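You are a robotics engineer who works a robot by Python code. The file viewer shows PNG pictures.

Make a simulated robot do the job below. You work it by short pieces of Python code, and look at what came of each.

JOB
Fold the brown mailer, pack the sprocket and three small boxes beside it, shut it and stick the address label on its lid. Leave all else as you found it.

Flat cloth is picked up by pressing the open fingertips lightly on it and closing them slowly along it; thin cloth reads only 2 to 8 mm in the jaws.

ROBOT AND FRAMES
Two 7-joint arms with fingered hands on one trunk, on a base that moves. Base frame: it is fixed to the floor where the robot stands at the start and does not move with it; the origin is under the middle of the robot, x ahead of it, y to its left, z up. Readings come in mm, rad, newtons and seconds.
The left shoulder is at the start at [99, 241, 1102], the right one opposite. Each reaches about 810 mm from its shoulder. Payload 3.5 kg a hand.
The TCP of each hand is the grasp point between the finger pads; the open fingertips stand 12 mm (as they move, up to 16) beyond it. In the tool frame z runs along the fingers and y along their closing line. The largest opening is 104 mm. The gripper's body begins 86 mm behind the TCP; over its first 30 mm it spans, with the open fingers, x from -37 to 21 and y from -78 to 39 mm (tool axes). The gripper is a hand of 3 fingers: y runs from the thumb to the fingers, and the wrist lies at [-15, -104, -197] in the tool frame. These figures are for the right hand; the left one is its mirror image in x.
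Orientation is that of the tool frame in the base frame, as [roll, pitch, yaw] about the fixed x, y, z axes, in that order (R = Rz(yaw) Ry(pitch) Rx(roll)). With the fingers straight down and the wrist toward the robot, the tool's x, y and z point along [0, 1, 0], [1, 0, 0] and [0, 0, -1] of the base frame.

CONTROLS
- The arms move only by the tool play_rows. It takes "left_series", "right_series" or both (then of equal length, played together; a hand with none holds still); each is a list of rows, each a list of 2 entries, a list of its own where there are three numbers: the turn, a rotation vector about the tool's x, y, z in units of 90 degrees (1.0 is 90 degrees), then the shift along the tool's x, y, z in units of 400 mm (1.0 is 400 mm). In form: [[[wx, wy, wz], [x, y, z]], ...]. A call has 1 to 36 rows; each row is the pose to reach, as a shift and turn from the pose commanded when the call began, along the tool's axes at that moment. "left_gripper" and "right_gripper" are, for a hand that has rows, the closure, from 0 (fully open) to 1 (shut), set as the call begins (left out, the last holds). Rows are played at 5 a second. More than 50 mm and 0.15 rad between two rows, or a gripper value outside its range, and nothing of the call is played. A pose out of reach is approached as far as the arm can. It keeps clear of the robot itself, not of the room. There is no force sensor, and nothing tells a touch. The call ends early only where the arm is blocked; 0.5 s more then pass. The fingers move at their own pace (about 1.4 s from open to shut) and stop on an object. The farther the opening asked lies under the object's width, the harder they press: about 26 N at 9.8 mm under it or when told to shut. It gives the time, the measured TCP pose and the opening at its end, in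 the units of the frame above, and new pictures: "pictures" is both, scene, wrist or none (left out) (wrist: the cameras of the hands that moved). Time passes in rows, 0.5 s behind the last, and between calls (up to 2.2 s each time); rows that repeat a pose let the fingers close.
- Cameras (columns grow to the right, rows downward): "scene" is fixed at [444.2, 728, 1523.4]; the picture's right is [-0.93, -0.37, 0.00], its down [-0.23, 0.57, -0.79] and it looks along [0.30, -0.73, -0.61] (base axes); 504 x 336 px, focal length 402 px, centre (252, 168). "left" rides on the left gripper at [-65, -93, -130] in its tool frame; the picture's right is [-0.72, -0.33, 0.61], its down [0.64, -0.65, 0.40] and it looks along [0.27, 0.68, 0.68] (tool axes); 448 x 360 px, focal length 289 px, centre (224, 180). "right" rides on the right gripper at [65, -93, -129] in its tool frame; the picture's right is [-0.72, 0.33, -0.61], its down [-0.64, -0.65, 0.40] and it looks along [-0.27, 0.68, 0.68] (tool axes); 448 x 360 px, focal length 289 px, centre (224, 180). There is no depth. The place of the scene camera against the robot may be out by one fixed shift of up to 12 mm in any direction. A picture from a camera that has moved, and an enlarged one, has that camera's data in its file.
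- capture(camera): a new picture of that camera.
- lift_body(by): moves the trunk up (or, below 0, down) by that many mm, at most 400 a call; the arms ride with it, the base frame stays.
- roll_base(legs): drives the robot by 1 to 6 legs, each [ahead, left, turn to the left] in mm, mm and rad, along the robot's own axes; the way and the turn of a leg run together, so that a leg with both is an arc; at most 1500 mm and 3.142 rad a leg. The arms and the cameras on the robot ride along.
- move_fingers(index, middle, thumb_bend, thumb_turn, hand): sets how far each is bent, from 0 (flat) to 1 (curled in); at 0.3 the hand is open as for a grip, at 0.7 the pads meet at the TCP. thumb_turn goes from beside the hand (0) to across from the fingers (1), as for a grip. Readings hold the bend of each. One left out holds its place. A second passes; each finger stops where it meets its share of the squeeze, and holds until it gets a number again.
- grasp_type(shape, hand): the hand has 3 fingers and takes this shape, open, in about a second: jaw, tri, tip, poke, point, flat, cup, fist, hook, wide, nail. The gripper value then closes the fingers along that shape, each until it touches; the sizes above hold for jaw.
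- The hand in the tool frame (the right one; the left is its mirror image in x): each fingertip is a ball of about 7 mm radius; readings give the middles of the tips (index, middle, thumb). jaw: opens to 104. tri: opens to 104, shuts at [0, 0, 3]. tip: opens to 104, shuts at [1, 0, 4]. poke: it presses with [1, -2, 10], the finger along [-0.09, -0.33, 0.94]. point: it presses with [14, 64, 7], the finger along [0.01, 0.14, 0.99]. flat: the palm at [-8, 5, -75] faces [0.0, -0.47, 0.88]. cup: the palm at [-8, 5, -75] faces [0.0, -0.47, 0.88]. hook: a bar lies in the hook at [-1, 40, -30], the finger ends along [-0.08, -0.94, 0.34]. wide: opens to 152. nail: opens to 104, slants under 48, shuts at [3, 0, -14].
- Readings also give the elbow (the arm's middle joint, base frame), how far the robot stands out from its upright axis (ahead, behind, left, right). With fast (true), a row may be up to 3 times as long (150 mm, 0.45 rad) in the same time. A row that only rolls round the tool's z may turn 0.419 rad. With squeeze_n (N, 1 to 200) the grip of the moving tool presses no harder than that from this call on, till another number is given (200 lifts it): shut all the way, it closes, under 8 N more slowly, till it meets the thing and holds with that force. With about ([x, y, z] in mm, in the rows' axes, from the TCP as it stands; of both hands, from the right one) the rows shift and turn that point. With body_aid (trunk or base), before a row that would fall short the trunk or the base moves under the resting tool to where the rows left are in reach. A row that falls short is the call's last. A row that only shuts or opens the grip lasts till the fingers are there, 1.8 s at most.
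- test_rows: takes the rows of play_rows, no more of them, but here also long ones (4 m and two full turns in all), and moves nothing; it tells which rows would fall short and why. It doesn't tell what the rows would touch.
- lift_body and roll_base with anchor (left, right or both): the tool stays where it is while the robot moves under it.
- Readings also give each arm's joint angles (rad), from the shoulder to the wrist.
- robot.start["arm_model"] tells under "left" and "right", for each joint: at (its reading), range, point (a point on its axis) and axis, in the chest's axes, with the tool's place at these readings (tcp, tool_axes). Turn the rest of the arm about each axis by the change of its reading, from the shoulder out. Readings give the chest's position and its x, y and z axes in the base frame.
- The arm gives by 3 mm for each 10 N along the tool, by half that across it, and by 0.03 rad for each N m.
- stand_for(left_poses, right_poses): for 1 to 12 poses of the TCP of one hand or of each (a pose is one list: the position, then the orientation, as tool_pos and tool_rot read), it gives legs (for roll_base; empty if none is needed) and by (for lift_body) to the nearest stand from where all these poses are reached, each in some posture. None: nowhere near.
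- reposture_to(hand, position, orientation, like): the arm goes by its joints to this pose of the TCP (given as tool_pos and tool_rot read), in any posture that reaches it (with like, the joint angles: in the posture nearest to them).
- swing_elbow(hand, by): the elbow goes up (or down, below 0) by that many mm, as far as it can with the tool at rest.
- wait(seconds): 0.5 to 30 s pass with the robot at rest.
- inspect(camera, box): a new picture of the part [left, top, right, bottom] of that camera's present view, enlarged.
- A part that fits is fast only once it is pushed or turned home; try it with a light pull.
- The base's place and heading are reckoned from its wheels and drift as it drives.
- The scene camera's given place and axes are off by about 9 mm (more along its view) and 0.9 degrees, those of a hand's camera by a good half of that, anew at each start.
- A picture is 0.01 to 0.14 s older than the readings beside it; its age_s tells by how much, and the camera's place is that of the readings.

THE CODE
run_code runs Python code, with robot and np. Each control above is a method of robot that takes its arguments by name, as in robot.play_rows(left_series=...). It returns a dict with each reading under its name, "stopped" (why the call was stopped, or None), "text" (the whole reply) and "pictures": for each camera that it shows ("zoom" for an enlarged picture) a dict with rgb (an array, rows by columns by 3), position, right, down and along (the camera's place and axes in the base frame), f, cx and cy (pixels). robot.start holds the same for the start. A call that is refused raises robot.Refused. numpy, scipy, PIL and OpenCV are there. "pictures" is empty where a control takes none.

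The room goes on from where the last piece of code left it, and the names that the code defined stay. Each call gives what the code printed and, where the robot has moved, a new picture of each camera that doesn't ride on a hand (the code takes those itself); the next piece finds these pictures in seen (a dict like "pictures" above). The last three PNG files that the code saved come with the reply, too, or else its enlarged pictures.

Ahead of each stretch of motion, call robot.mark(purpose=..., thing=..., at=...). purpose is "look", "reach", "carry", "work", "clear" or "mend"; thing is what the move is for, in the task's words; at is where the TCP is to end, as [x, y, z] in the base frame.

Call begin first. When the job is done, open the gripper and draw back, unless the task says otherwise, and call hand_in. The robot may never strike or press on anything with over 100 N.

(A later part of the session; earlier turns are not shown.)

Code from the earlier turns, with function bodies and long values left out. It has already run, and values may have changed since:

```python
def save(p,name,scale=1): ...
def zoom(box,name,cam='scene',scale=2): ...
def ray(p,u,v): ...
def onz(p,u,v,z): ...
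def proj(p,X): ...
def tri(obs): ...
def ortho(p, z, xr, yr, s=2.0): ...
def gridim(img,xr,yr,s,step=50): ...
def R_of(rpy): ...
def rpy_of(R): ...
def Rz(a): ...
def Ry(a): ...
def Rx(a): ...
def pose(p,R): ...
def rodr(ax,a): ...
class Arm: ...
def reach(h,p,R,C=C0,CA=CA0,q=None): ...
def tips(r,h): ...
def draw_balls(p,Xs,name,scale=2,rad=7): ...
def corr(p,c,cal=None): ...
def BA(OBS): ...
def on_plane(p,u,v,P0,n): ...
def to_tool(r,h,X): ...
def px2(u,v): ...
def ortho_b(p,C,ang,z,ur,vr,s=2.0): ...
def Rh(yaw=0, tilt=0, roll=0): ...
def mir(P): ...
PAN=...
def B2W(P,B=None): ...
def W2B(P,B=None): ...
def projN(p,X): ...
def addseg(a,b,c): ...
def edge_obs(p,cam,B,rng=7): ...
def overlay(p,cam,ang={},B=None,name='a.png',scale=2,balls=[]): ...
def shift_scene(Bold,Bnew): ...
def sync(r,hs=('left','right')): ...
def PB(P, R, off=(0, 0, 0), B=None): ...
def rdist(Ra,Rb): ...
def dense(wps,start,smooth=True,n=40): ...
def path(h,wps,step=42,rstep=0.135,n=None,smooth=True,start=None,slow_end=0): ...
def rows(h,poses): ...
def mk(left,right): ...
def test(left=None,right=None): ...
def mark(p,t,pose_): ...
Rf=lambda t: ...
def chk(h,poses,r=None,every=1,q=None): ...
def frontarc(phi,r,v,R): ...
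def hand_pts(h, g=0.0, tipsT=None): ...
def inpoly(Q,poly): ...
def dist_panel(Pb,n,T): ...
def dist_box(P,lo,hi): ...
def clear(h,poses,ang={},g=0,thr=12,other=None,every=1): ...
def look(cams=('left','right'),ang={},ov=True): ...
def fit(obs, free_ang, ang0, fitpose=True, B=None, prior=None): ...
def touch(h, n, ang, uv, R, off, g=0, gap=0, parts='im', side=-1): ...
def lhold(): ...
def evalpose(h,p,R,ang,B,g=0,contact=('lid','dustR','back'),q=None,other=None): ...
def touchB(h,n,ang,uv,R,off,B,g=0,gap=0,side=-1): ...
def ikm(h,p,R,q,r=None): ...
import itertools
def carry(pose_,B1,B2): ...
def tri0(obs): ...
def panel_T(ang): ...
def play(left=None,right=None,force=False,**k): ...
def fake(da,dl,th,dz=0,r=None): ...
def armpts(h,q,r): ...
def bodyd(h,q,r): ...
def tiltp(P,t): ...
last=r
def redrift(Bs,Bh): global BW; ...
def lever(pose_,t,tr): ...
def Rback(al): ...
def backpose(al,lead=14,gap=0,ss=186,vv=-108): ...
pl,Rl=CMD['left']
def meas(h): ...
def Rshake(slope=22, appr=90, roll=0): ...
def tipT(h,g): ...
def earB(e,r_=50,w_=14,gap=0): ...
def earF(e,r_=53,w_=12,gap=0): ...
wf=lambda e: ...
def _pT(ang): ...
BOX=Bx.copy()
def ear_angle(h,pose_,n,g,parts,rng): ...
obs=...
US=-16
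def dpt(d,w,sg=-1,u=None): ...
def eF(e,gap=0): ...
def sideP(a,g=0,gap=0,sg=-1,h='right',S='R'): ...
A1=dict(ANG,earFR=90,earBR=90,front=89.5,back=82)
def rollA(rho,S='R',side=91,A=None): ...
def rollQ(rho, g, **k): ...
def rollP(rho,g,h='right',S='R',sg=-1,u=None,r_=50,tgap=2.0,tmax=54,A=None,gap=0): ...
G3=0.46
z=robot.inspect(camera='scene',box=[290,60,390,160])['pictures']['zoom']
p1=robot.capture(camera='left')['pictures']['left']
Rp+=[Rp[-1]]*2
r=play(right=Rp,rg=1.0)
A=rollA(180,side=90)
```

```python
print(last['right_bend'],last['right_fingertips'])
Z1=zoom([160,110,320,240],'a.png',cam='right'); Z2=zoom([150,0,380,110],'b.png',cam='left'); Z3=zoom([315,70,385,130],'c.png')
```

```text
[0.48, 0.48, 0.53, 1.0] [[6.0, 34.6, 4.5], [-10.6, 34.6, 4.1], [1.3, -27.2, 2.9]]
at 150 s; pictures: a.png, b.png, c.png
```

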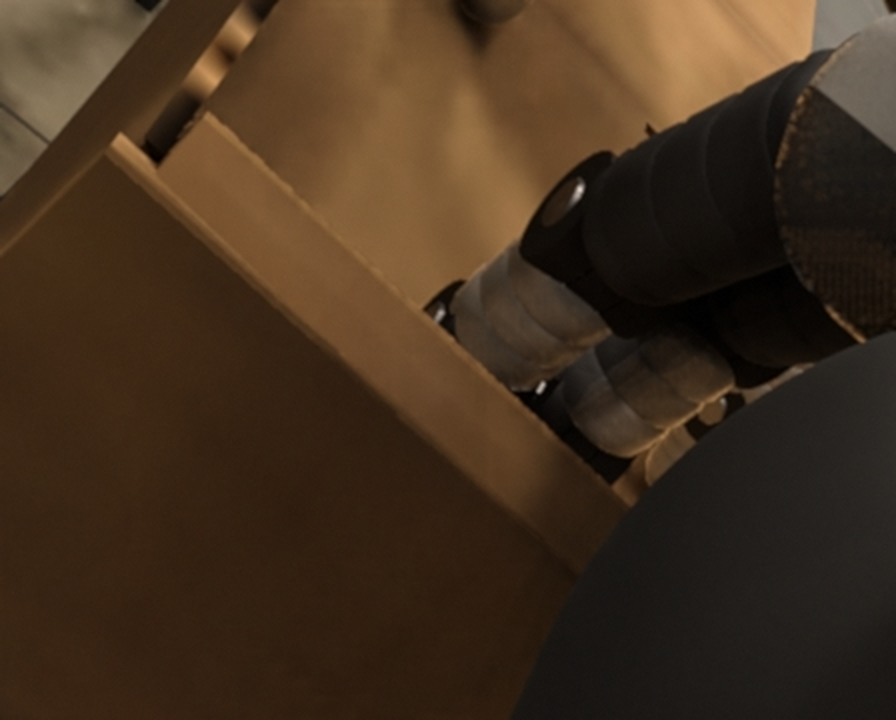

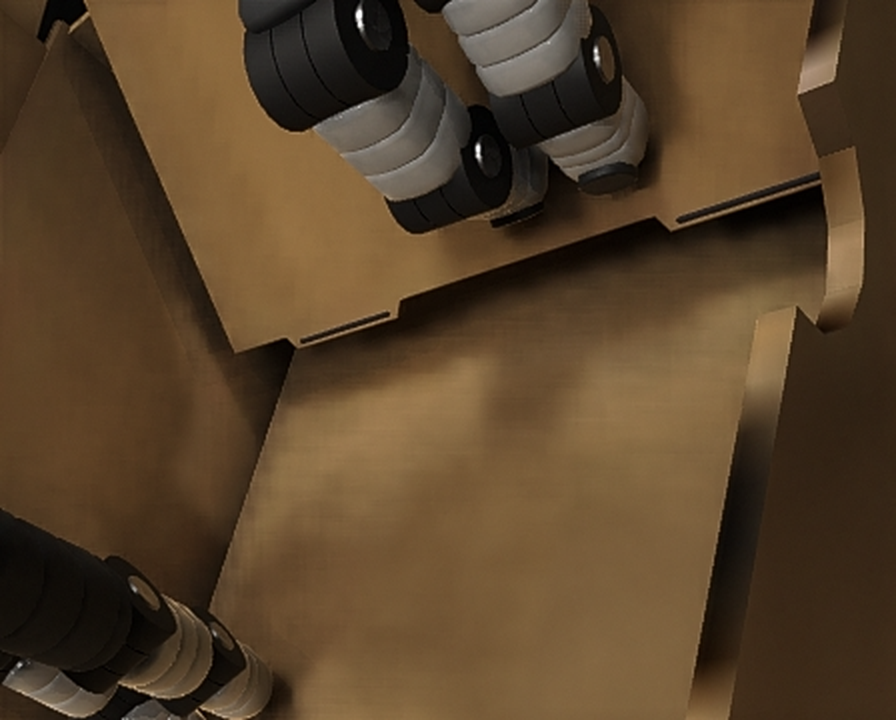

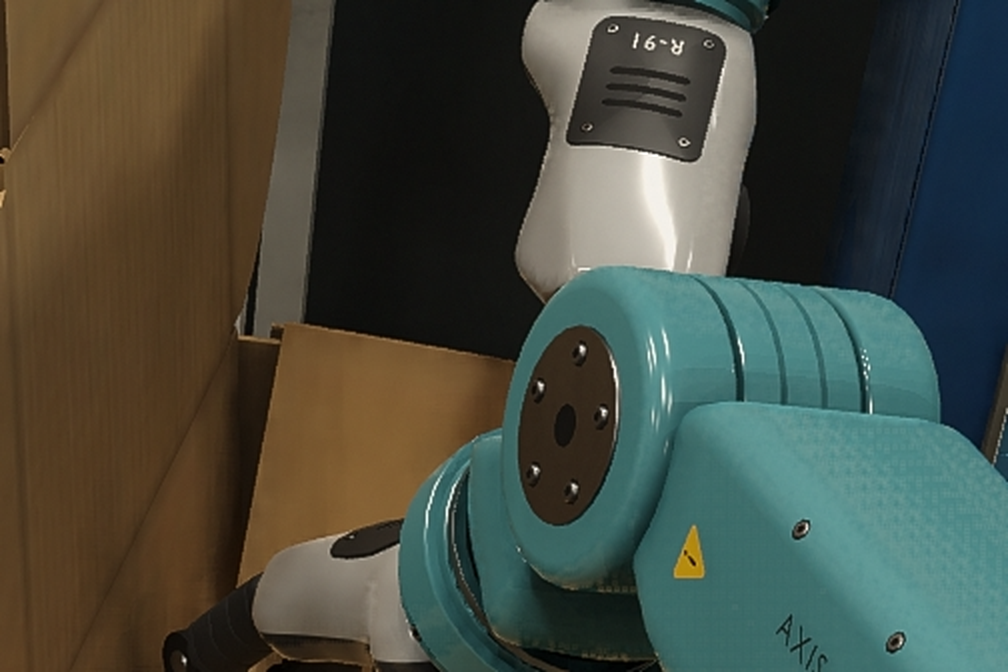

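```python
def onU(p,cam,u,v,U): return W2B(on_plane(corr(p,cam),u/2,v/2,B2W((U,0,0)),Rz(BOX[2])[:,0]))
def onV(p,cam,u,v,Vv): return W2B(on_plane(corr(p,cam),u/2,v/2,B2W((0,Vv,0)),Rz(BOX[2])[:,1]))
for n,u,v,U in [('side outer top',110,148,-77.5),('side inner top',122,133,-77.5),('strip a',158,168,-73.5),('strip b',208,113,-73.5)]: print(n,onU(Z1,'right',u,v,U))
for n,u,v,U in [('roll tip rear',234,352,70.5),('roll edge rear',88,0,73)]: print(n,onU(Z2,'left',u,v,U))
for n,u,v,U in [('roll top rear',284,324,73.5),('side top rear',272,327,77.5),('roll low rear',238,588,70.7)]: print(n,onU(Z3,'scene',u,v,U))
print('ear top',onV(Z3,'scene',240,338,-115),onV(Z3,'scene',278,342,-115), 'back top',onV(Z2,'left',66,22,-115),onV(Z2,'left',52,38,-115))
Z4=zoom([330,260,448,360],'a.png',cam='right'); Z5=zoom([150,0,210,48],'b.png',cam='left'); Z6=zoom([322,92,346,108],'c.png')
```

```text
side outer top [ -77.5  -135.15   87.33]
side inner top [ -77.5  -133.1    87.37]
strip a [ -73.5  -128.73   83.67]
strip b [ -73.5  -125.06   87.87]
roll tip rear [ 70.5  -68.89  20.22]
roll edge rear [  73.   -109.87   78.84]
roll top rear [  73.5  -102.12   85.65]
side top rear [  77.5  -108.2    80.93]
roll low rear [ 70.7  -66.85  23.9 ]
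ear top [  86.77 -115.     72.36] [  76.37 -115.     73.19] back top [  86.73 -115.     76.06] [  92.93 -115.     75.12]
at 153 s; pictures: a.png, b.png, c.png
```

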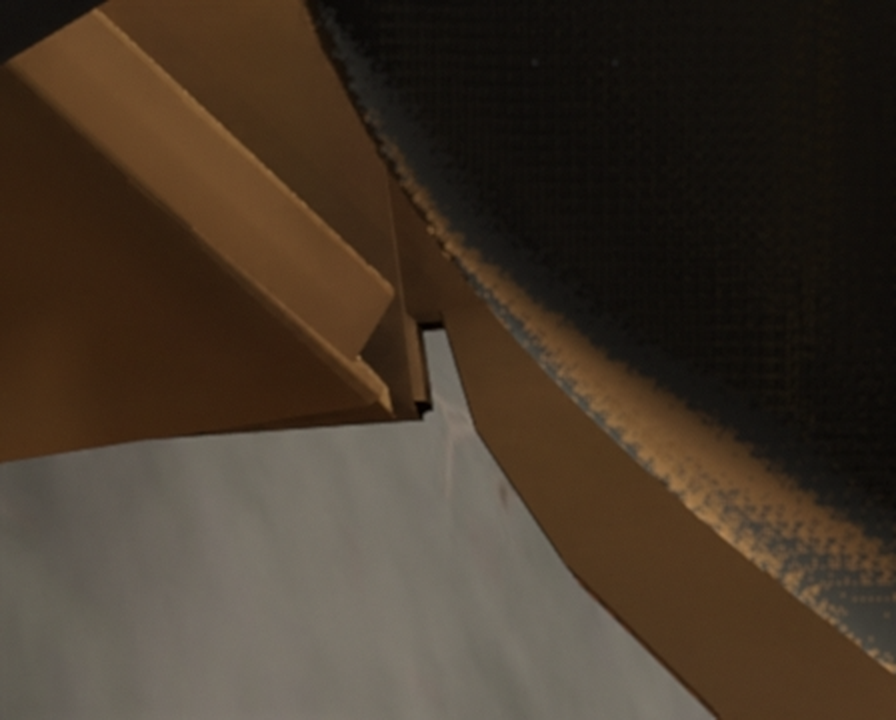

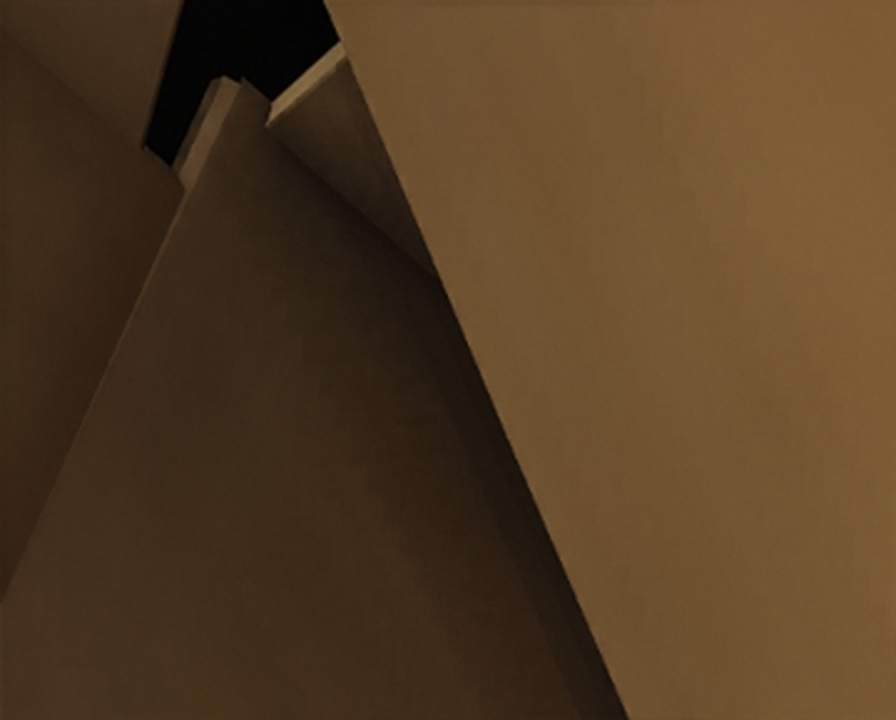

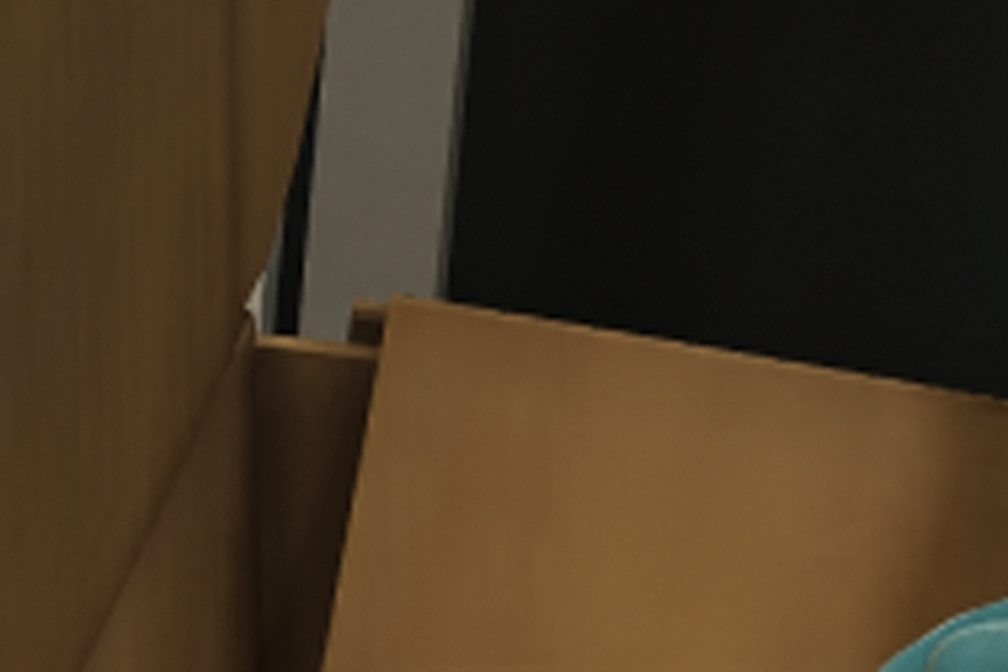

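```python
z2=robot.inspect(camera='scene',box=[290,60,390,160])['pictures']['zoom']; overlay(z2,'scene',dict(rollA(143),stripR=48,rollR=94,sideR=91),name='c.png')
for nm_,zz,(u,v) in (('rho125',z,(218,328)),):
    print(nm_,onV(zz,'scene',u,v,175))
Z4=zoom([170,115,230,165],'a.png',cam='right')
```

```text
rho125 [105.28 175.   191.62]
at 156 s; pictures: c.png, a.png
```

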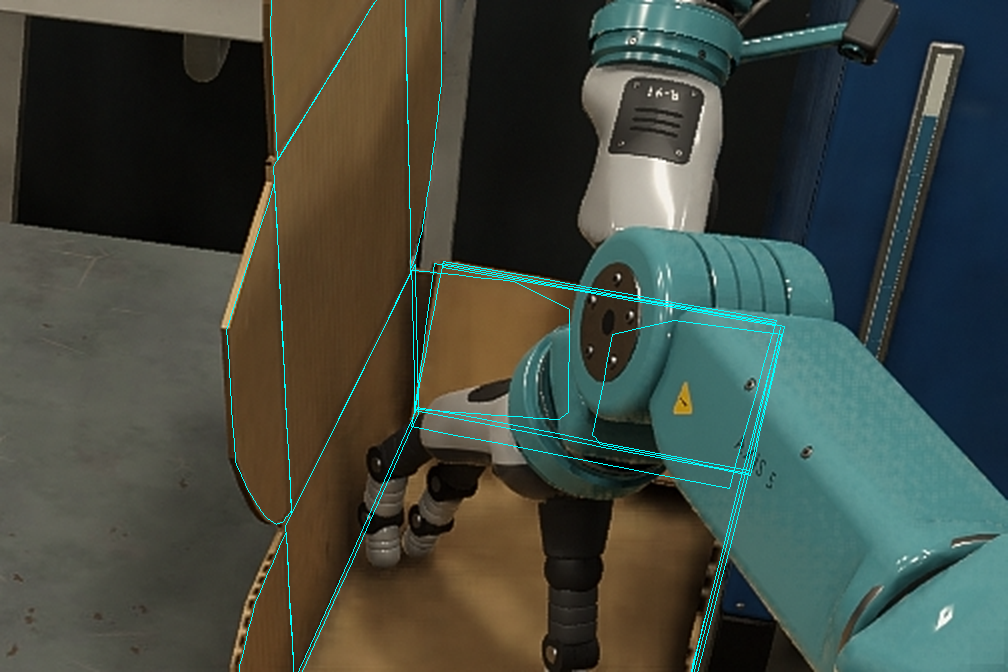

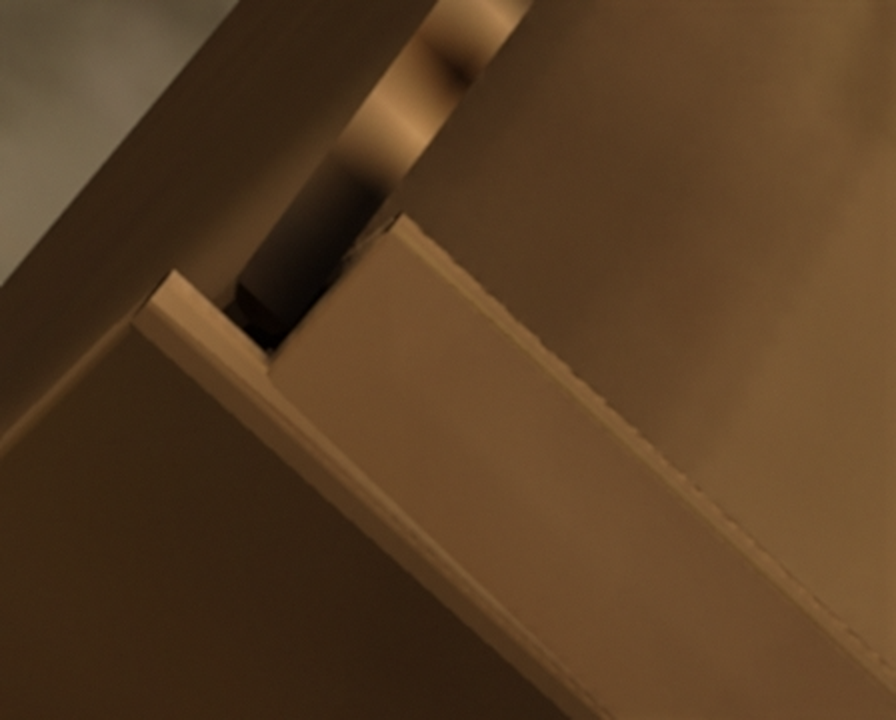

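```python
A1=dict(A1,back=82)
Rp=path('right',[rollP(138,0.55,tgap=1,tmax=12),rollP(122,G3,tgap=0,tmax=16),rollP(120,G3,tgap=0,tmax=16,u=33)],step=16,rstep=0.08)
clear('right',Rp[-1:],dict(rollA(120),back=90),g=G3,thr=20,other=([meas('left')],0))
GL=0.36; li,lm,lt=tipT('left',GL)
def chold(du,yaw=-6,tilt=18,v=147,w=7.5): return PB((du,v,w),Rh(yaw,tilt),lt)
for du in (24,20,16,12,8,4):
    p=chold(du); print(du,np.round(W2B(p[0]+p[1]@li)),np.round(W2B(p[0]+p[1]@lm)),end=' ')
    P,r,nm=hand_pts('left',GL); Pb=W2B(p[0]+P@p[1].T)
    print([(b,np.round((dist_panel(Pb,'earBL',panel_T(dict(A1,back=b)))-r).min(),1),np.round((dist_panel(Pb,'dustL',panel_T(dict(A1,back=b)))-r).min(),1)) for b in (82,86,90)])
```

```text
rho 138 tilt 12 F [-16. -73.  44.] T [ -18. -133.   33.]
 rho 122 tilt 16 F [-16. -65.  56.] T [ -19. -134.   38.]
 rho 120 tilt 16 F [ 33. -65.  58.] T [  31. -133.   40.]
r 0 ['lid/palm2 15', 'dustR/wrist 1', 'earBR/t 9', 'sideR/t 6', 'stripR/t 14', 'rollR/m -0']
24 [100. 133.  31.] [102. 150.  31.] [(82, np.float64(-3.7), np.float64(-3.8)), (86, np.float64(-1.7), np.float64(-8.2)), (90, np.float64(2.1), np.float64(-9.6))]
20 [ 96. 133.  31.] [ 98. 150.  31.] [(82, np.float64(-7.6), np.float64(-1.5)), (86, np.float64(-3.3), np.float64(-5.8)), (90, np.float64(-1.2), np.float64(-8.1))]
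16 [ 92. 133.  31.] [ 94. 150.  31.] [(82, np.float64(-9.0), np.float64(0.9)), (86, np.float64(-6.5), np.float64(-1.9)), (90, np.float64(-3.4), np.float64(-7.6))]
12 [ 88. 133.  31.] [ 90. 150.  31.] [(82, np.float64(-8.4), np.float64(4.2)), (86, np.float64(-9.0), np.float64(-0.1)), (90, np.float64(-5.5), np.float64(-4.0))]
8 [ 84. 133.  31.] [ 86. 150.  31.] [(82, np.float64(-8.8), np.float64(7.5)), (86, np.float64(-8.6), np.float64(2.8)), (90, np.float64(-9.0), np.float64(-1.0))]
4 [ 80. 133.  31.] [ 82. 150.  31.] [(82, np.float64(-8.2), np.float64(10.1)), (86, np.float64(-8.8), np.float64(6.2)), (90, np.float64(-8.6), np.float64(1.3))]
at 156 s; pictures: none, as the robot has not moved
```

```python
res=[]
for roll,tilt,yaw,v,GL in itertools.product((-25,-35,-45),(10,16,22),(-10,0,10),(135,150),(0.36,)):
    li,lm,lt=tipT('left',GL); P,r,nm=hand_pts('left',GL); R=Rh(yaw,tilt,roll); T90=panel_T(dict(A1,back=90)); T82=panel_T(dict(A1,back=82))
    for du in np.arange(30,-10,-1):
        Pb=np.array([du,v,7.5])+(P-lt)@R.T; d=dist_panel(Pb,'earBL',T90)-r
        if d.min()<=0: break
    cp=Pb[d.argmin()]
    dd=min((dist_panel(Pb,n,T90)-r).min() for n in ('dustL','lid','back')); low=(Pb[:36,2]-r[:36]).min()
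    res.append((round(dd),roll,tilt,yaw,v,GL,int(du),np.round(cp).tolist(),round(low)))
for t in sorted(res,key=lambda t:-t[0])[:25]: print(t)
```

```text
(58, -45, 22, 10, 150, 0.36, 18, [84.0, 191.0, 47.0], 13)
(53, -45, 16, 10, 150, 0.36, 15, [85.0, 190.0, 46.0], 8)
(48, -45, 10, 10, 150, 0.36, 11, [85.0, 188.0, 44.0], 2)
(47, -45, 22, 0, 150, 0.36, 18, [86.0, 189.0, 58.0], 13)
(45, -45, 22, 10, 135, 0.36, 27, [85.0, 188.0, 62.0], 13)
(43, -35, 16, 10, 150, 0.36, 18, [86.0, 187.0, 58.0], 12)
(43, -35, 22, 10, 150, 0.36, 22, [85.0, 188.0, 60.0], 18)
(43, -45, 16, 10, 135, 0.36, 26, [85.0, 188.0, 63.0], 8)
(42, -45, 16, 0, 150, 0.36, 16, [83.0, 192.0, 63.0], 8)
(41, -35, 10, 10, 150, 0.36, 16, [84.0, 190.0, 63.0], 5)
(38, -45, 10, 10, 135, 0.36, 23, [84.0, 188.0, 64.0], 2)
(36, -35, 22, 0, 150, 0.36, 18, [86.0, 179.0, 64.0], 18)
(36, -45, 10, 0, 150, 0.36, 13, [83.0, 192.0, 64.0], 2)
(35, -35, 16, 0, 150, 0.36, 15, [82.0, 181.0, 69.0], 12)
(35, -45, 22, 0, 135, 0.36, 24, [84.0, 181.0, 67.0], 13)
(34, -45, 22, -10, 150, 0.36, 15, [82.0, 185.0, 67.0], 13)
(33, -35, 10, 0, 150, 0.36, 12, [86.0, 177.0, 63.0], 5)
(31, -35, 22, 10, 135, 0.36, 25, [85.0, 178.0, 68.0], 18)
(30, -35, 16, 10, 135, 0.36, 23, [84.0, 178.0, 69.0], 12)
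(30, -45, 16, 0, 135, 0.36, 21, [83.0, 182.0, 68.0], 8)
(29, -35, 22, -10, 150, 0.36, 16, [87.0, 170.0, 68.0], 18)
(28, -25, 16, 10, 150, 0.36, 16, [85.0, 180.0, 66.0], 15)
(28, -25, 22, 10, 150, 0.36, 21, [86.0, 179.0, 64.0], 22)
(28, -35, 10, 10, 135, 0.36, 21, [84.0, 178.0, 70.0], 5)
(28, -45, 16, -10, 150, 0.36, 13, [87.0, 179.0, 63.0], 8)
at 156 s; pictures: none, as the robot has not moved
```

```python
res=[]
for roll,tilt,yaw,v,GL in itertools.product((-10,-18,-26,-35),(8,14,20),(-35,-25,-15,-5),(150,165,180),(0.2,0.3,0.4)):
    li,lm,lt=tipT('left',GL); P,r,nm=hand_pts('left',GL); R=Rh(yaw,tilt,roll); T90=panel_T(dict(A1,back=90))
    for du in np.arange(40,-10,-2):
        Pb=np.array([du,v,7.5])+(P-lt)@R.T; d=dist_panel(Pb,'earBL',T90)-r
        if d.min()<=0: break
    cp=Pb[d.argmin()]
    dd=min((dist_panel(Pb,n,T90)-r).min() for n in ('dustL','lid','back')); low=(Pb[:36,2]-r[:36]).min()
    if dd>=4 and du>=2 and du<38 and cp[0]>78 and low>5: res.append((round((cp[1]-115)/cp[2],2),round(dd),roll,tilt,yaw,v,GL,int(du),np.round(cp).tolist(),round(low)))
for t in sorted(res,key=lambda t:t[0])[:20]: print(t)
```

```text
(np.float64(0.36), 5, -26, 20, -35, 165, 0.3, 14, [86.0, 141.0, 72.0], 21)
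(np.float64(0.39), 5, -18, 20, -35, 180, 0.2, 12, [86.0, 143.0, 73.0], 28)
(np.float64(0.4), 4, -26, 20, -25, 150, 0.4, 20, [84.0, 145.0, 76.0], 18)
(np.float64(0.41), 4, -18, 20, -25, 165, 0.3, 14, [85.0, 145.0, 75.0], 24)
(np.float64(0.44), 6, -35, 14, -35, 165, 0.4, 20, [84.0, 126.0, 25.0], 8)
(np.float64(0.45), 5, -10, 20, -25, 180, 0.2, 10, [85.0, 148.0, 74.0], 30)
(np.float64(0.45), 8, -18, 20, -35, 180, 0.3, 18, [85.0, 148.0, 75.0], 24)
(np.float64(0.45), 8, -26, 20, -35, 165, 0.4, 22, [84.0, 149.0, 76.0], 18)
(np.float64(0.46), 6, -18, 20, -25, 165, 0.4, 22, [82.0, 152.0, 79.0], 21)
(np.float64(0.46), 5, -26, 8, -25, 165, 0.2, 2, [85.0, 149.0, 74.0], 7)
(np.float64(0.47), 5, -26, 8, -35, 180, 0.2, 6, [85.0, 150.0, 74.0], 7)
(np.float64(0.47), 7, -35, 14, -25, 150, 0.2, 2, [85.0, 151.0, 76.0], 12)
(np.float64(0.48), 4, -26, 8, -15, 150, 0.3, 8, [86.0, 150.0, 73.0], 5)
(np.float64(0.48), 9, -26, 14, -25, 165, 0.2, 4, [86.0, 151.0, 74.0], 16)
(np.float64(0.48), 8, -26, 14, -15, 150, 0.2, 2, [85.0, 150.0, 74.0], 16)
(np.float64(0.49), 6, -10, 20, -25, 180, 0.3, 18, [85.0, 152.0, 76.0], 27)
(np.float64(0.49), 4, -10, 20, -15, 165, 0.4, 22, [86.0, 150.0, 73.0], 23)
(np.float64(0.49), 5, -18, 14, -35, 180, 0.4, 24, [85.0, 151.0, 72.0], 14)
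(np.float64(0.49), 10, -26, 20, -15, 150, 0.2, 2, [85.0, 152.0, 75.0], 25)
(np.float64(0.49), 10, -35, 20, -25, 150, 0.2, 4, [85.0, 152.0, 76.0], 21)
at 156 s; pictures: none, as the robot has not moved
```

```python
Rp=path('right',[rollP(138,0.55,tgap=0,tmax=16),rollP(122,G3,tgap=0,tmax=28),rollP(120,G3,tgap=0,tmax=28,u=28)],step=16,rstep=0.08)
clear('right',Rp[-1:],dict(rollA(120),back=90),g=G3,thr=12)
mark('mend','brown mailer',Rp[-1])
r=play(right=Rp,rg=G3)
GL=0.4; li,lm,lt=tipT('left',GL); RC=Rh(-35,20,-26)
w=[PB((5,60,45),Rh(-45,0)),PB((2,170,50),Rh(-40,8,-10)),PB((20,255,28),RC,lt),PB((36,235,20),RC,lt),PB((36,172,18),RC,lt)]
Lp=path('left',w,step=38,slow_end=30)
clear('left',Lp,dict(rollA(120),back=81),g=[0,0.1,0.25]+[GL]*30,thr=9); t=test(Lp)
z2=robot.inspect(camera='scene',box=[290,60,390,160])['pictures']['zoom']; overlay(z2,'scene',dict(rollA(120),stripR=35,rollR=85),name='c.png')
```

```text
rho 138 tilt 16 F [-16. -73.  44.] T [ -18. -132.   28.]
 rho 122 tilt 28 F [-16. -65.  56.] T [ -19. -128.   24.]
 rho 120 tilt 27 F [ 28. -65.  58.] T [  26. -128.   27.]
r 0 ['earBR/t 4', 'sideR/t 1', 'rollR/m -0']
right n 9 tcpB [ 24.31 -97.06  44.8 ] errB [-1.19  0.2  -0.67] rot err 0.009 open 56.7 tipsB [[18.2, -64.2, 56.6], [34.8, -64.4, 57.0], [24.5, -128.6, 25.0]] q [0.789, 0.942, -1.23, 1.653, -0.841, 0.654, 1.607]
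l 8 ['earBL/i 6']
l 9 ['earBL/i 4']
l 10 ['dustL/i 7', 'earBL/i 3']
TEST 11 0 every row is in reach
left fingertips at the last pose, as now bent (base frame): [[664.0, -134.0, 904.0], [673.0, -121.0, 896.0], [568.0, -81.0, 868.0]]
at 160 s; pictures: scene, c.png
```

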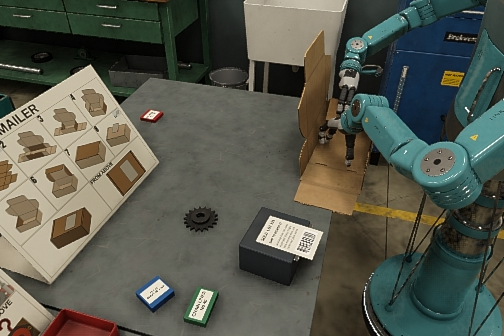

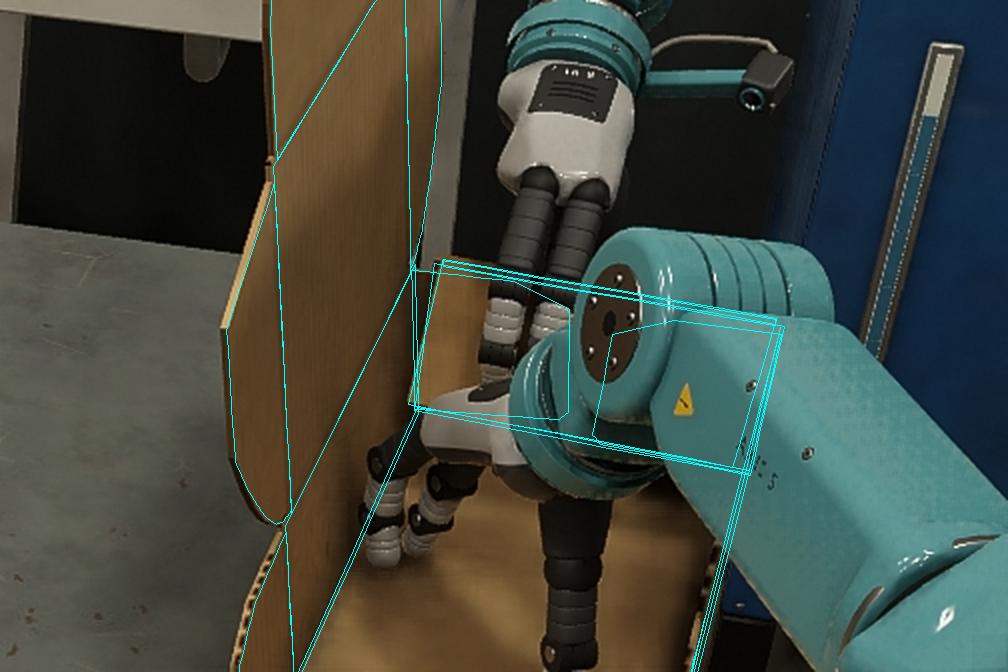

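```python
mark('mend','brown mailer',Lp[-1])
r=play(Lp,lg=GL)
A=dict(rollA(120),stripR=35,rollR=85)
V=look(ang=A)
z2=robot.inspect(camera='scene',box=[270,60,390,210])['pictures']['zoom']; overlay(z2,'scene',A,name='c.png')
```

```text
left n 11 tcpB [ 69.48 157.81  32.4 ] errB [0.2  0.71 0.28] rot err 0.006 open 61.4 tipsB [[98.9, 136.5, 43.6], [107.6, 148.7, 35.2], [36.4, 171.4, 18.1]] q [0.775, 0.754, -1.138, 1.485, 1.866, -0.433, -0.501]
at 163 s; pictures: scene, a.png, b.png, c.png
```

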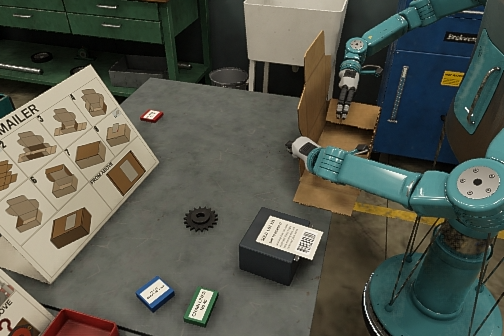

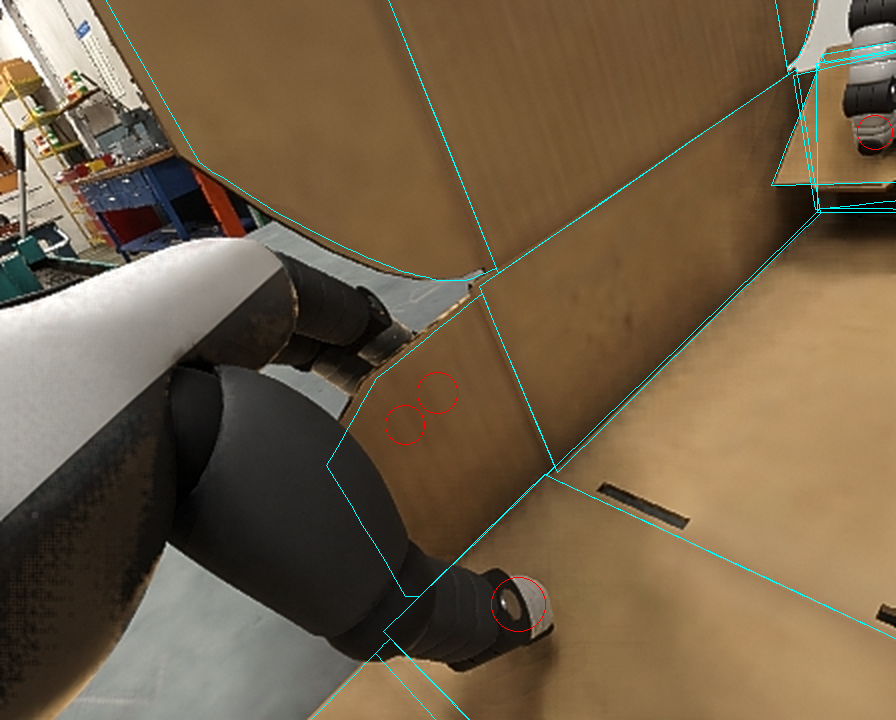

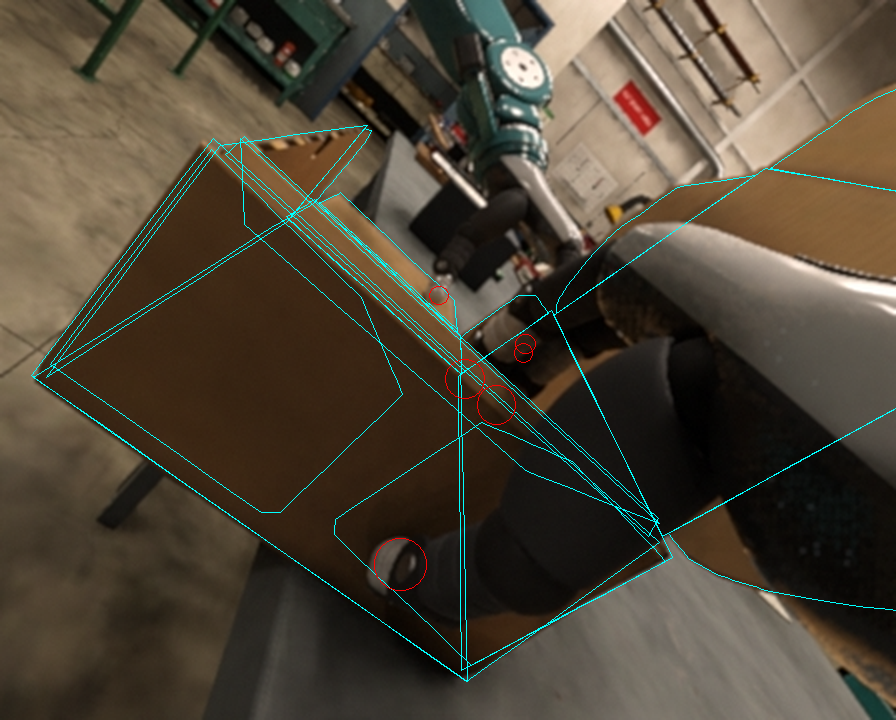

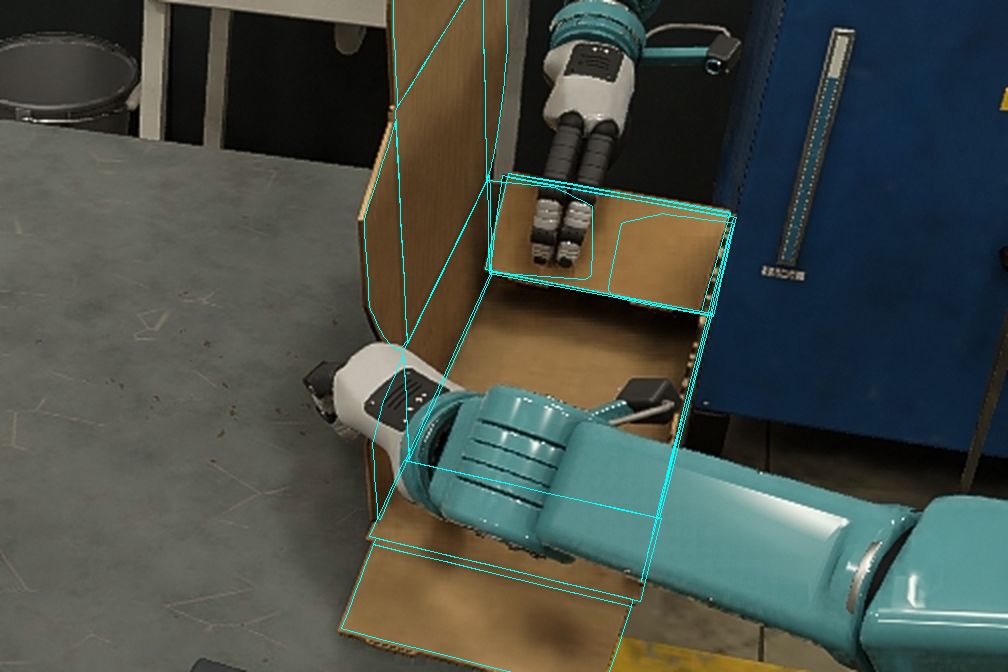

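```python
Lp=[PB((32,166,10),RC,lt),PB((31,165,3),RC,lt),PB((31,165,0),RC,lt)]
mark('mend','brown mailer',Lp[-1])
r=play(Lp)
GL=0.57; li,lm,lt=tipT('left',GL)
Lp=path('left',[PB((31,165,0),RC,lt)],step=5)
r=play(Lp,lg=GL)
A=dict(rollA(120),stripR=35,rollR=85,back=89)
V=look(('left',),ang=A)
z2=robot.inspect(camera='scene',box=[270,60,390,210])['pictures']['zoom']; overlay(z2,'scene',A,name='c.png')
```

```text
left n 3 tcpB [ 66.73 153.75  23.2 ] errB [2.45 3.64 9.08] rot err 0.010 open 61.0 tipsB [[96.2, 132.3, 34.2], [104.9, 144.6, 25.8], [33.0, 165.5, 11.0]] q [0.763, 0.731, -1.14, 1.461, 1.857, -0.429, -0.508]
left n 2 tcpB [ 57.21 152.06  10.7 ] errB [ 0.46 -1.78 -0.84] rot err 0.010 open 35.0 tipsB [[70.5, 139.0, 18.0], [85.6, 147.1, 11.9], [47.1, 155.2, 9.2]] q [0.717, 0.74, -1.124, 1.477, 1.869, -0.414, -0.55]
at 166 s; pictures: scene, a.png, c.png
```

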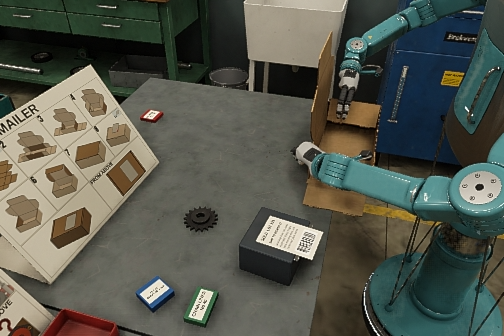

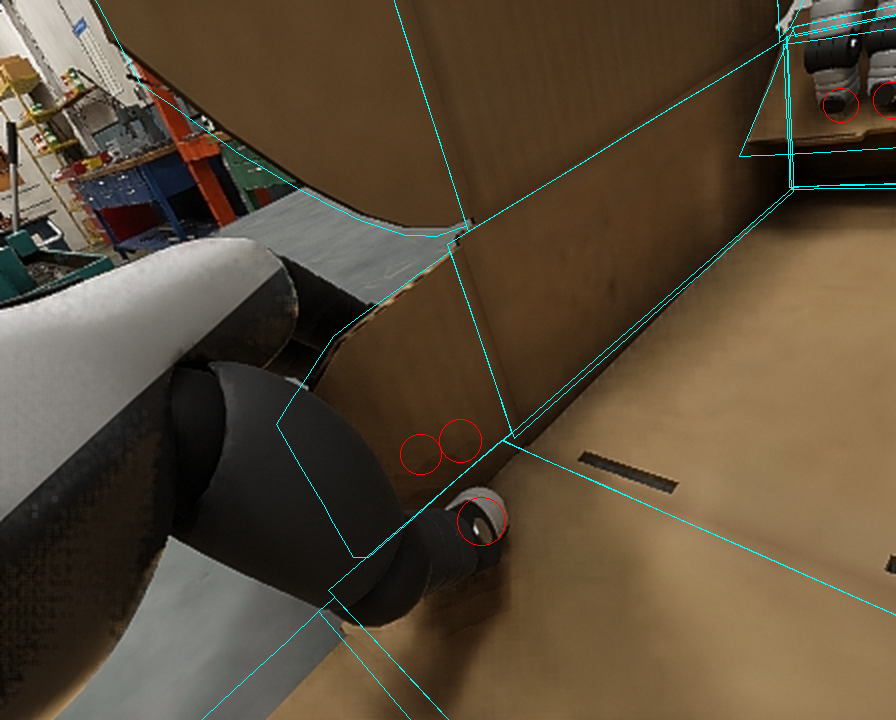

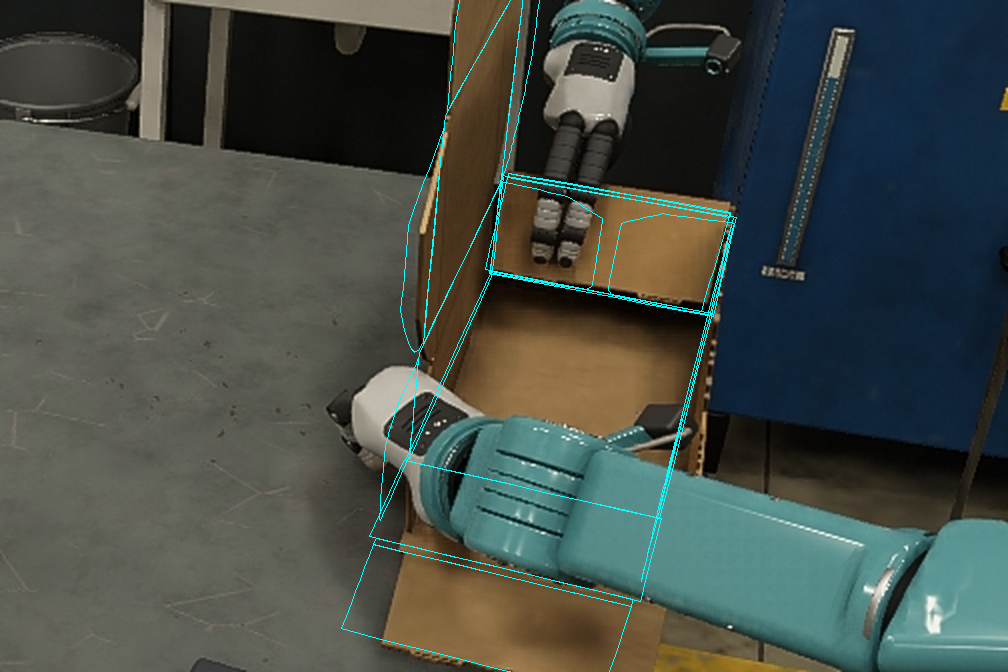

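```python
A=rollA(120); A['back']=88
V=look(('left','right','scene'),A)
print(last['text'])
```

```text
clock: 165.5
left_tool_pos: [604.3, -108.1, 863.5]
left_tool_rot: [2.793, 0.461, 0.966]
left_opening: 35.0
left_shape: jaw
left_bend: [0.63, 0.57, 0.61, 1.0]
left_fingertips: [[-5.9, 19.1, 1.4], [10.5, 26.7, 2.7], [-2.3, -10.4, -0.8]]
left_joint angles: [0.717, 0.74, -1.124, 1.477, 1.869, -0.414, -0.55]
left_elbow: [271.8, 156.5, 1088.4]
right_tool_pos: [574.6, -358.0, 895.6]
right_tool_rot: [2.666, 0.001, -3.127]
right_opening: 56.2
right_shape: jaw
right_bend: [0.48, 0.48, 0.5, 1.0]
right_fingertips: [[6.6, 35.7, 4.5], [-10.4, 35.9, 4.3], [-0.3, -36.0, 3.1]]
right_joint angles: [0.787, 0.941, -1.23, 1.651, -0.84, 0.654, 1.606]
right_elbow: [407.2, -722.5, 1128.7]
left joints allow a turn about the tool's z of: [1.222, 0.0]
trunk travel left (down, up): [-370.0, 385.0]
robot x, y, heading: [148.9, -300.1, 0.174]
stands out: [546.0, 240.0, 500.0, 540.0]
chest position: [174.3, -291.6, 1275.2]
chest axes: [[0.9822, 0.1703, -0.079], [-0.1708, 0.9853, 0.0001], [0.0778, 0.0134, 0.9969]]
at 166 s; pictures: a.png, b.png, c.png
```

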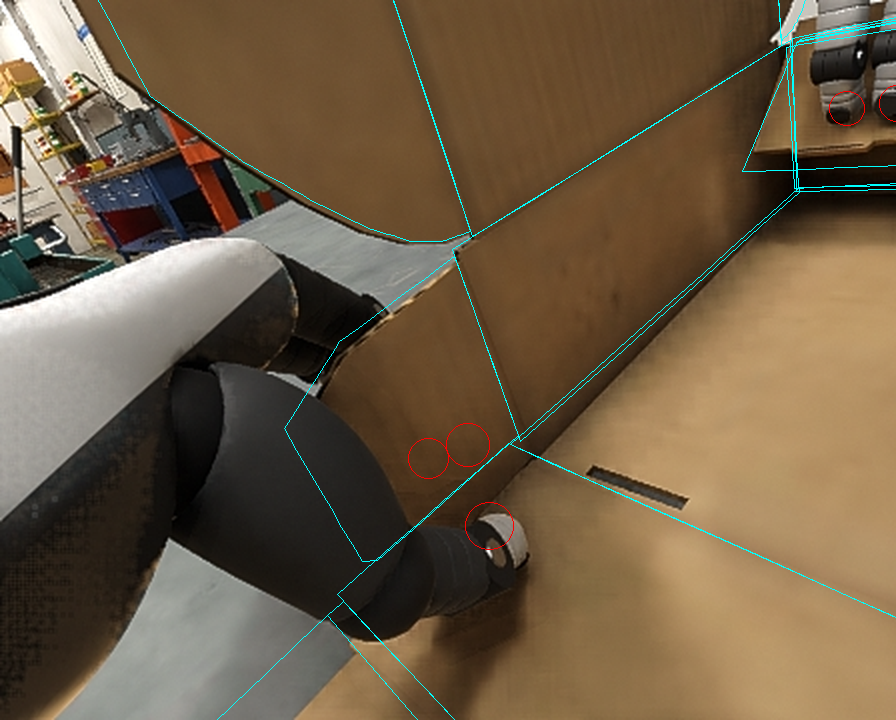

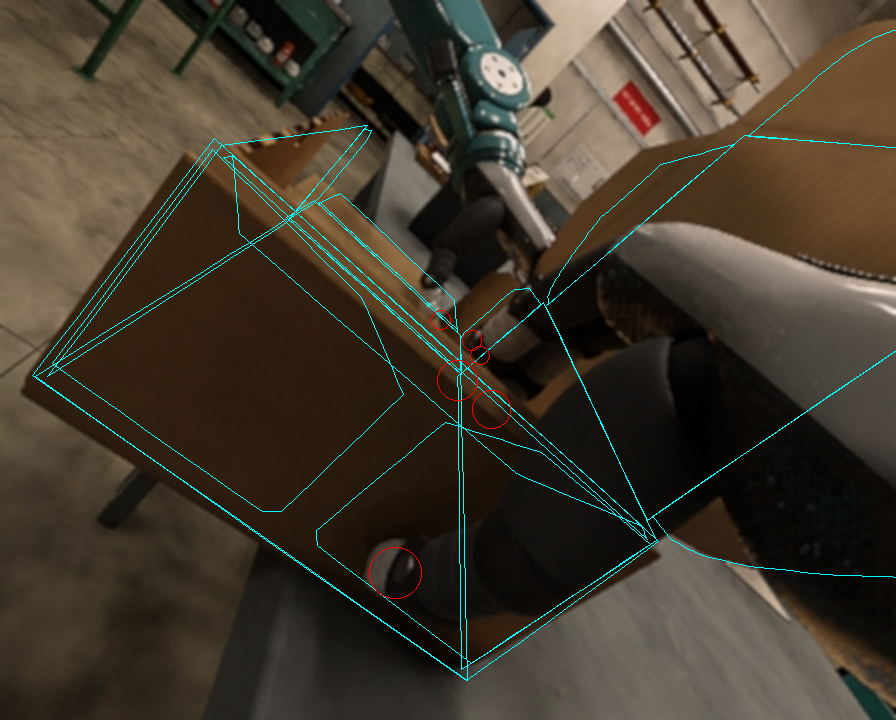

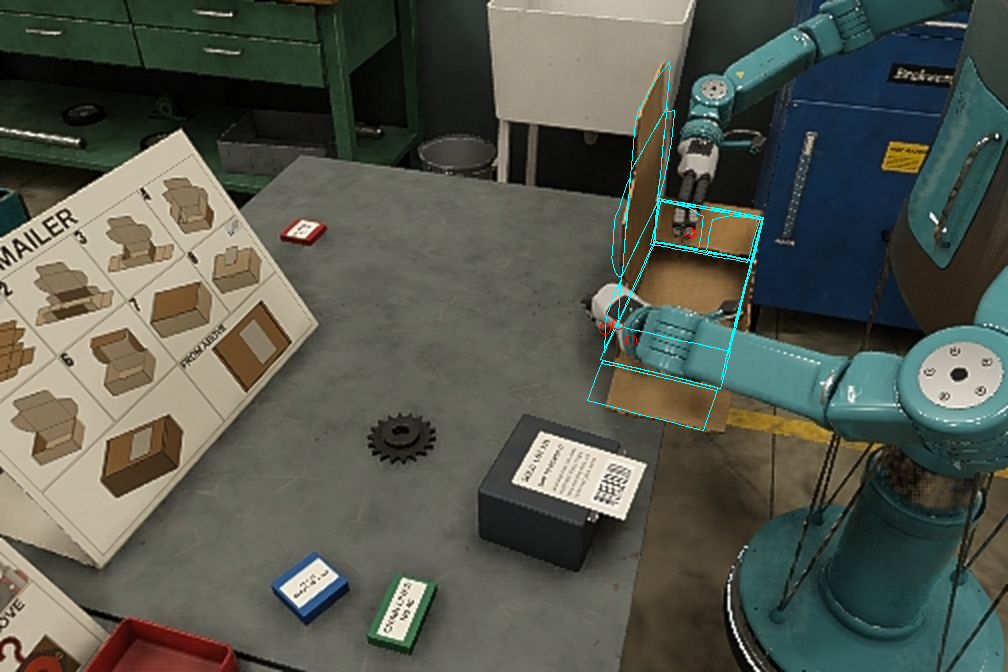

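```python
save(V['left'],'a.png',2); save(V['right'],'b.png',2); z2=zoom([270,10,400,230],'c.png')
```

```text
at 166 s; pictures: a.png, b.png, c.png
```

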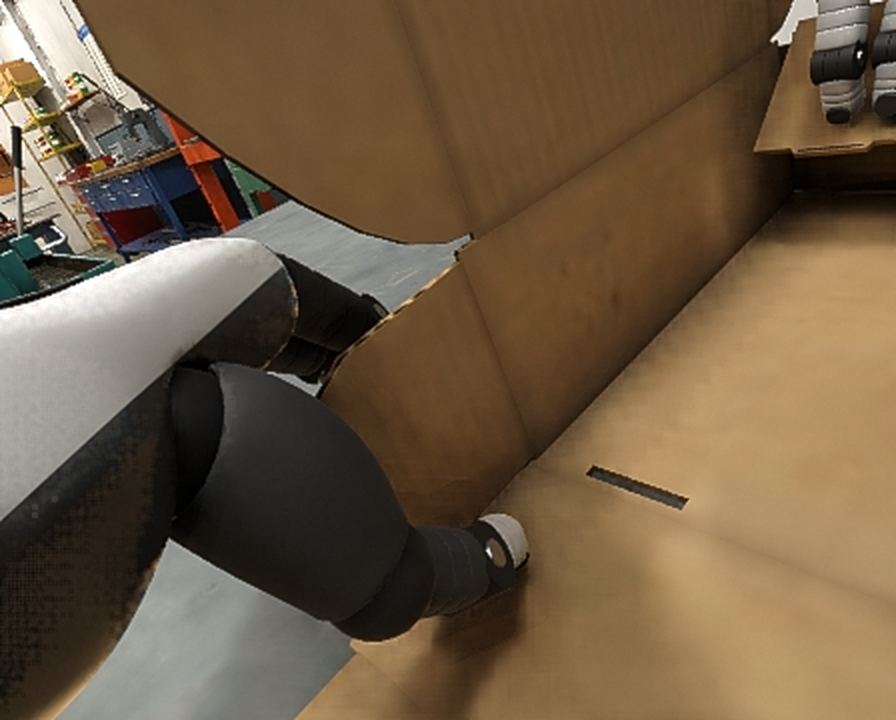

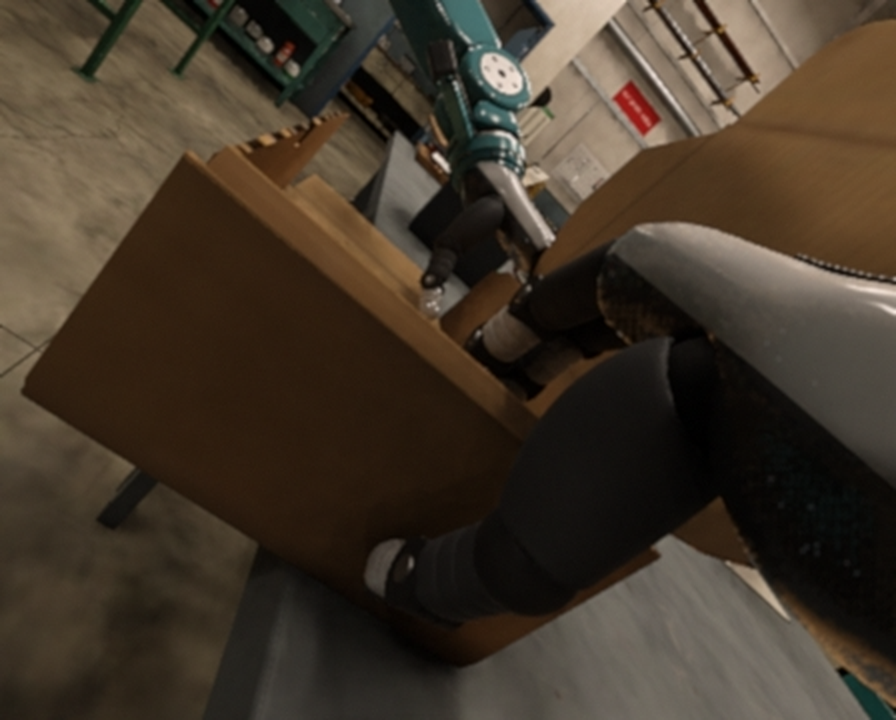

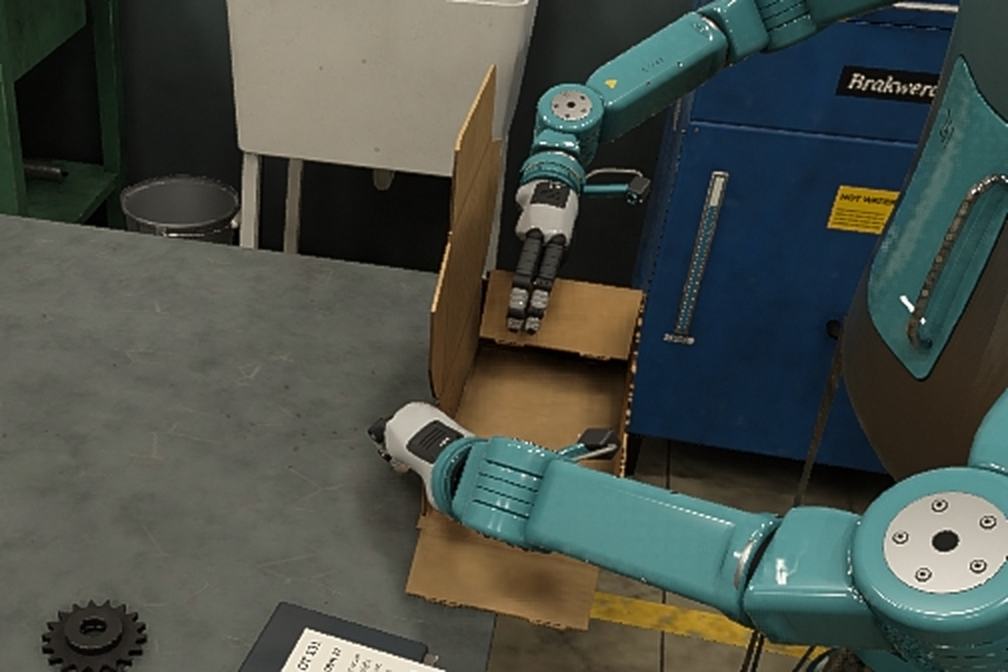

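```python
for n,v in PAN.items(): print(n,v[0],np.round(v[1],1),v[2],np.round(np.array(v[3]),1).tolist() if len(v[3])<9 else len(v[3]))
pl,pr=V['left'],V['right']
obs=[(pl,'left',589,469,'base',(56,111.5)),(pl,'left',687,504,'base',(24,111.5)),(pl,'left',533,459,'base',(76.5,118)),(pl,'left',472,237,'lid',(154,106)),
(pl,'left',457,252,'back',(154,115)),(pl,'left',793,191,'base',(76,-113.5)),
(pr,'right',24,392,'sideR',(-76.5,-119,-2.7)),(pr,'right',465,666,'sideR',(76.5,-119,-2.7)),(pr,'right',189,152,'sideR',(-76.5,-197,-2.7)),(pr,'right',659,556,'back',(154,-115,-2.7)),
(z2,'scene',405,593,'rollL',(74,278.5)),(z2,'scene',587,630,'rollL',(-74,278.5))]
A0=dict(A,tilt=0,ue=0)
Bx,Af=fit(obs,['back','sideR','tilt','sideL'],A0)
```

```text
Traceback (most recent call last):
  File "code90", line 1, in <module>
    for n,v in PAN.items(): print(n,v[0],np.round(v[1],1),v[2],np.round(np.array(v[3]),1).tolist() if len(v[3])<9 else len(v[3]))
                                         ~~~~~~~~^^^^^^^^
TypeError: unsupported operand type(s) for *: 'NoneType' and 'float'
at 166 s; pictures: none, as the robot has not moved
```

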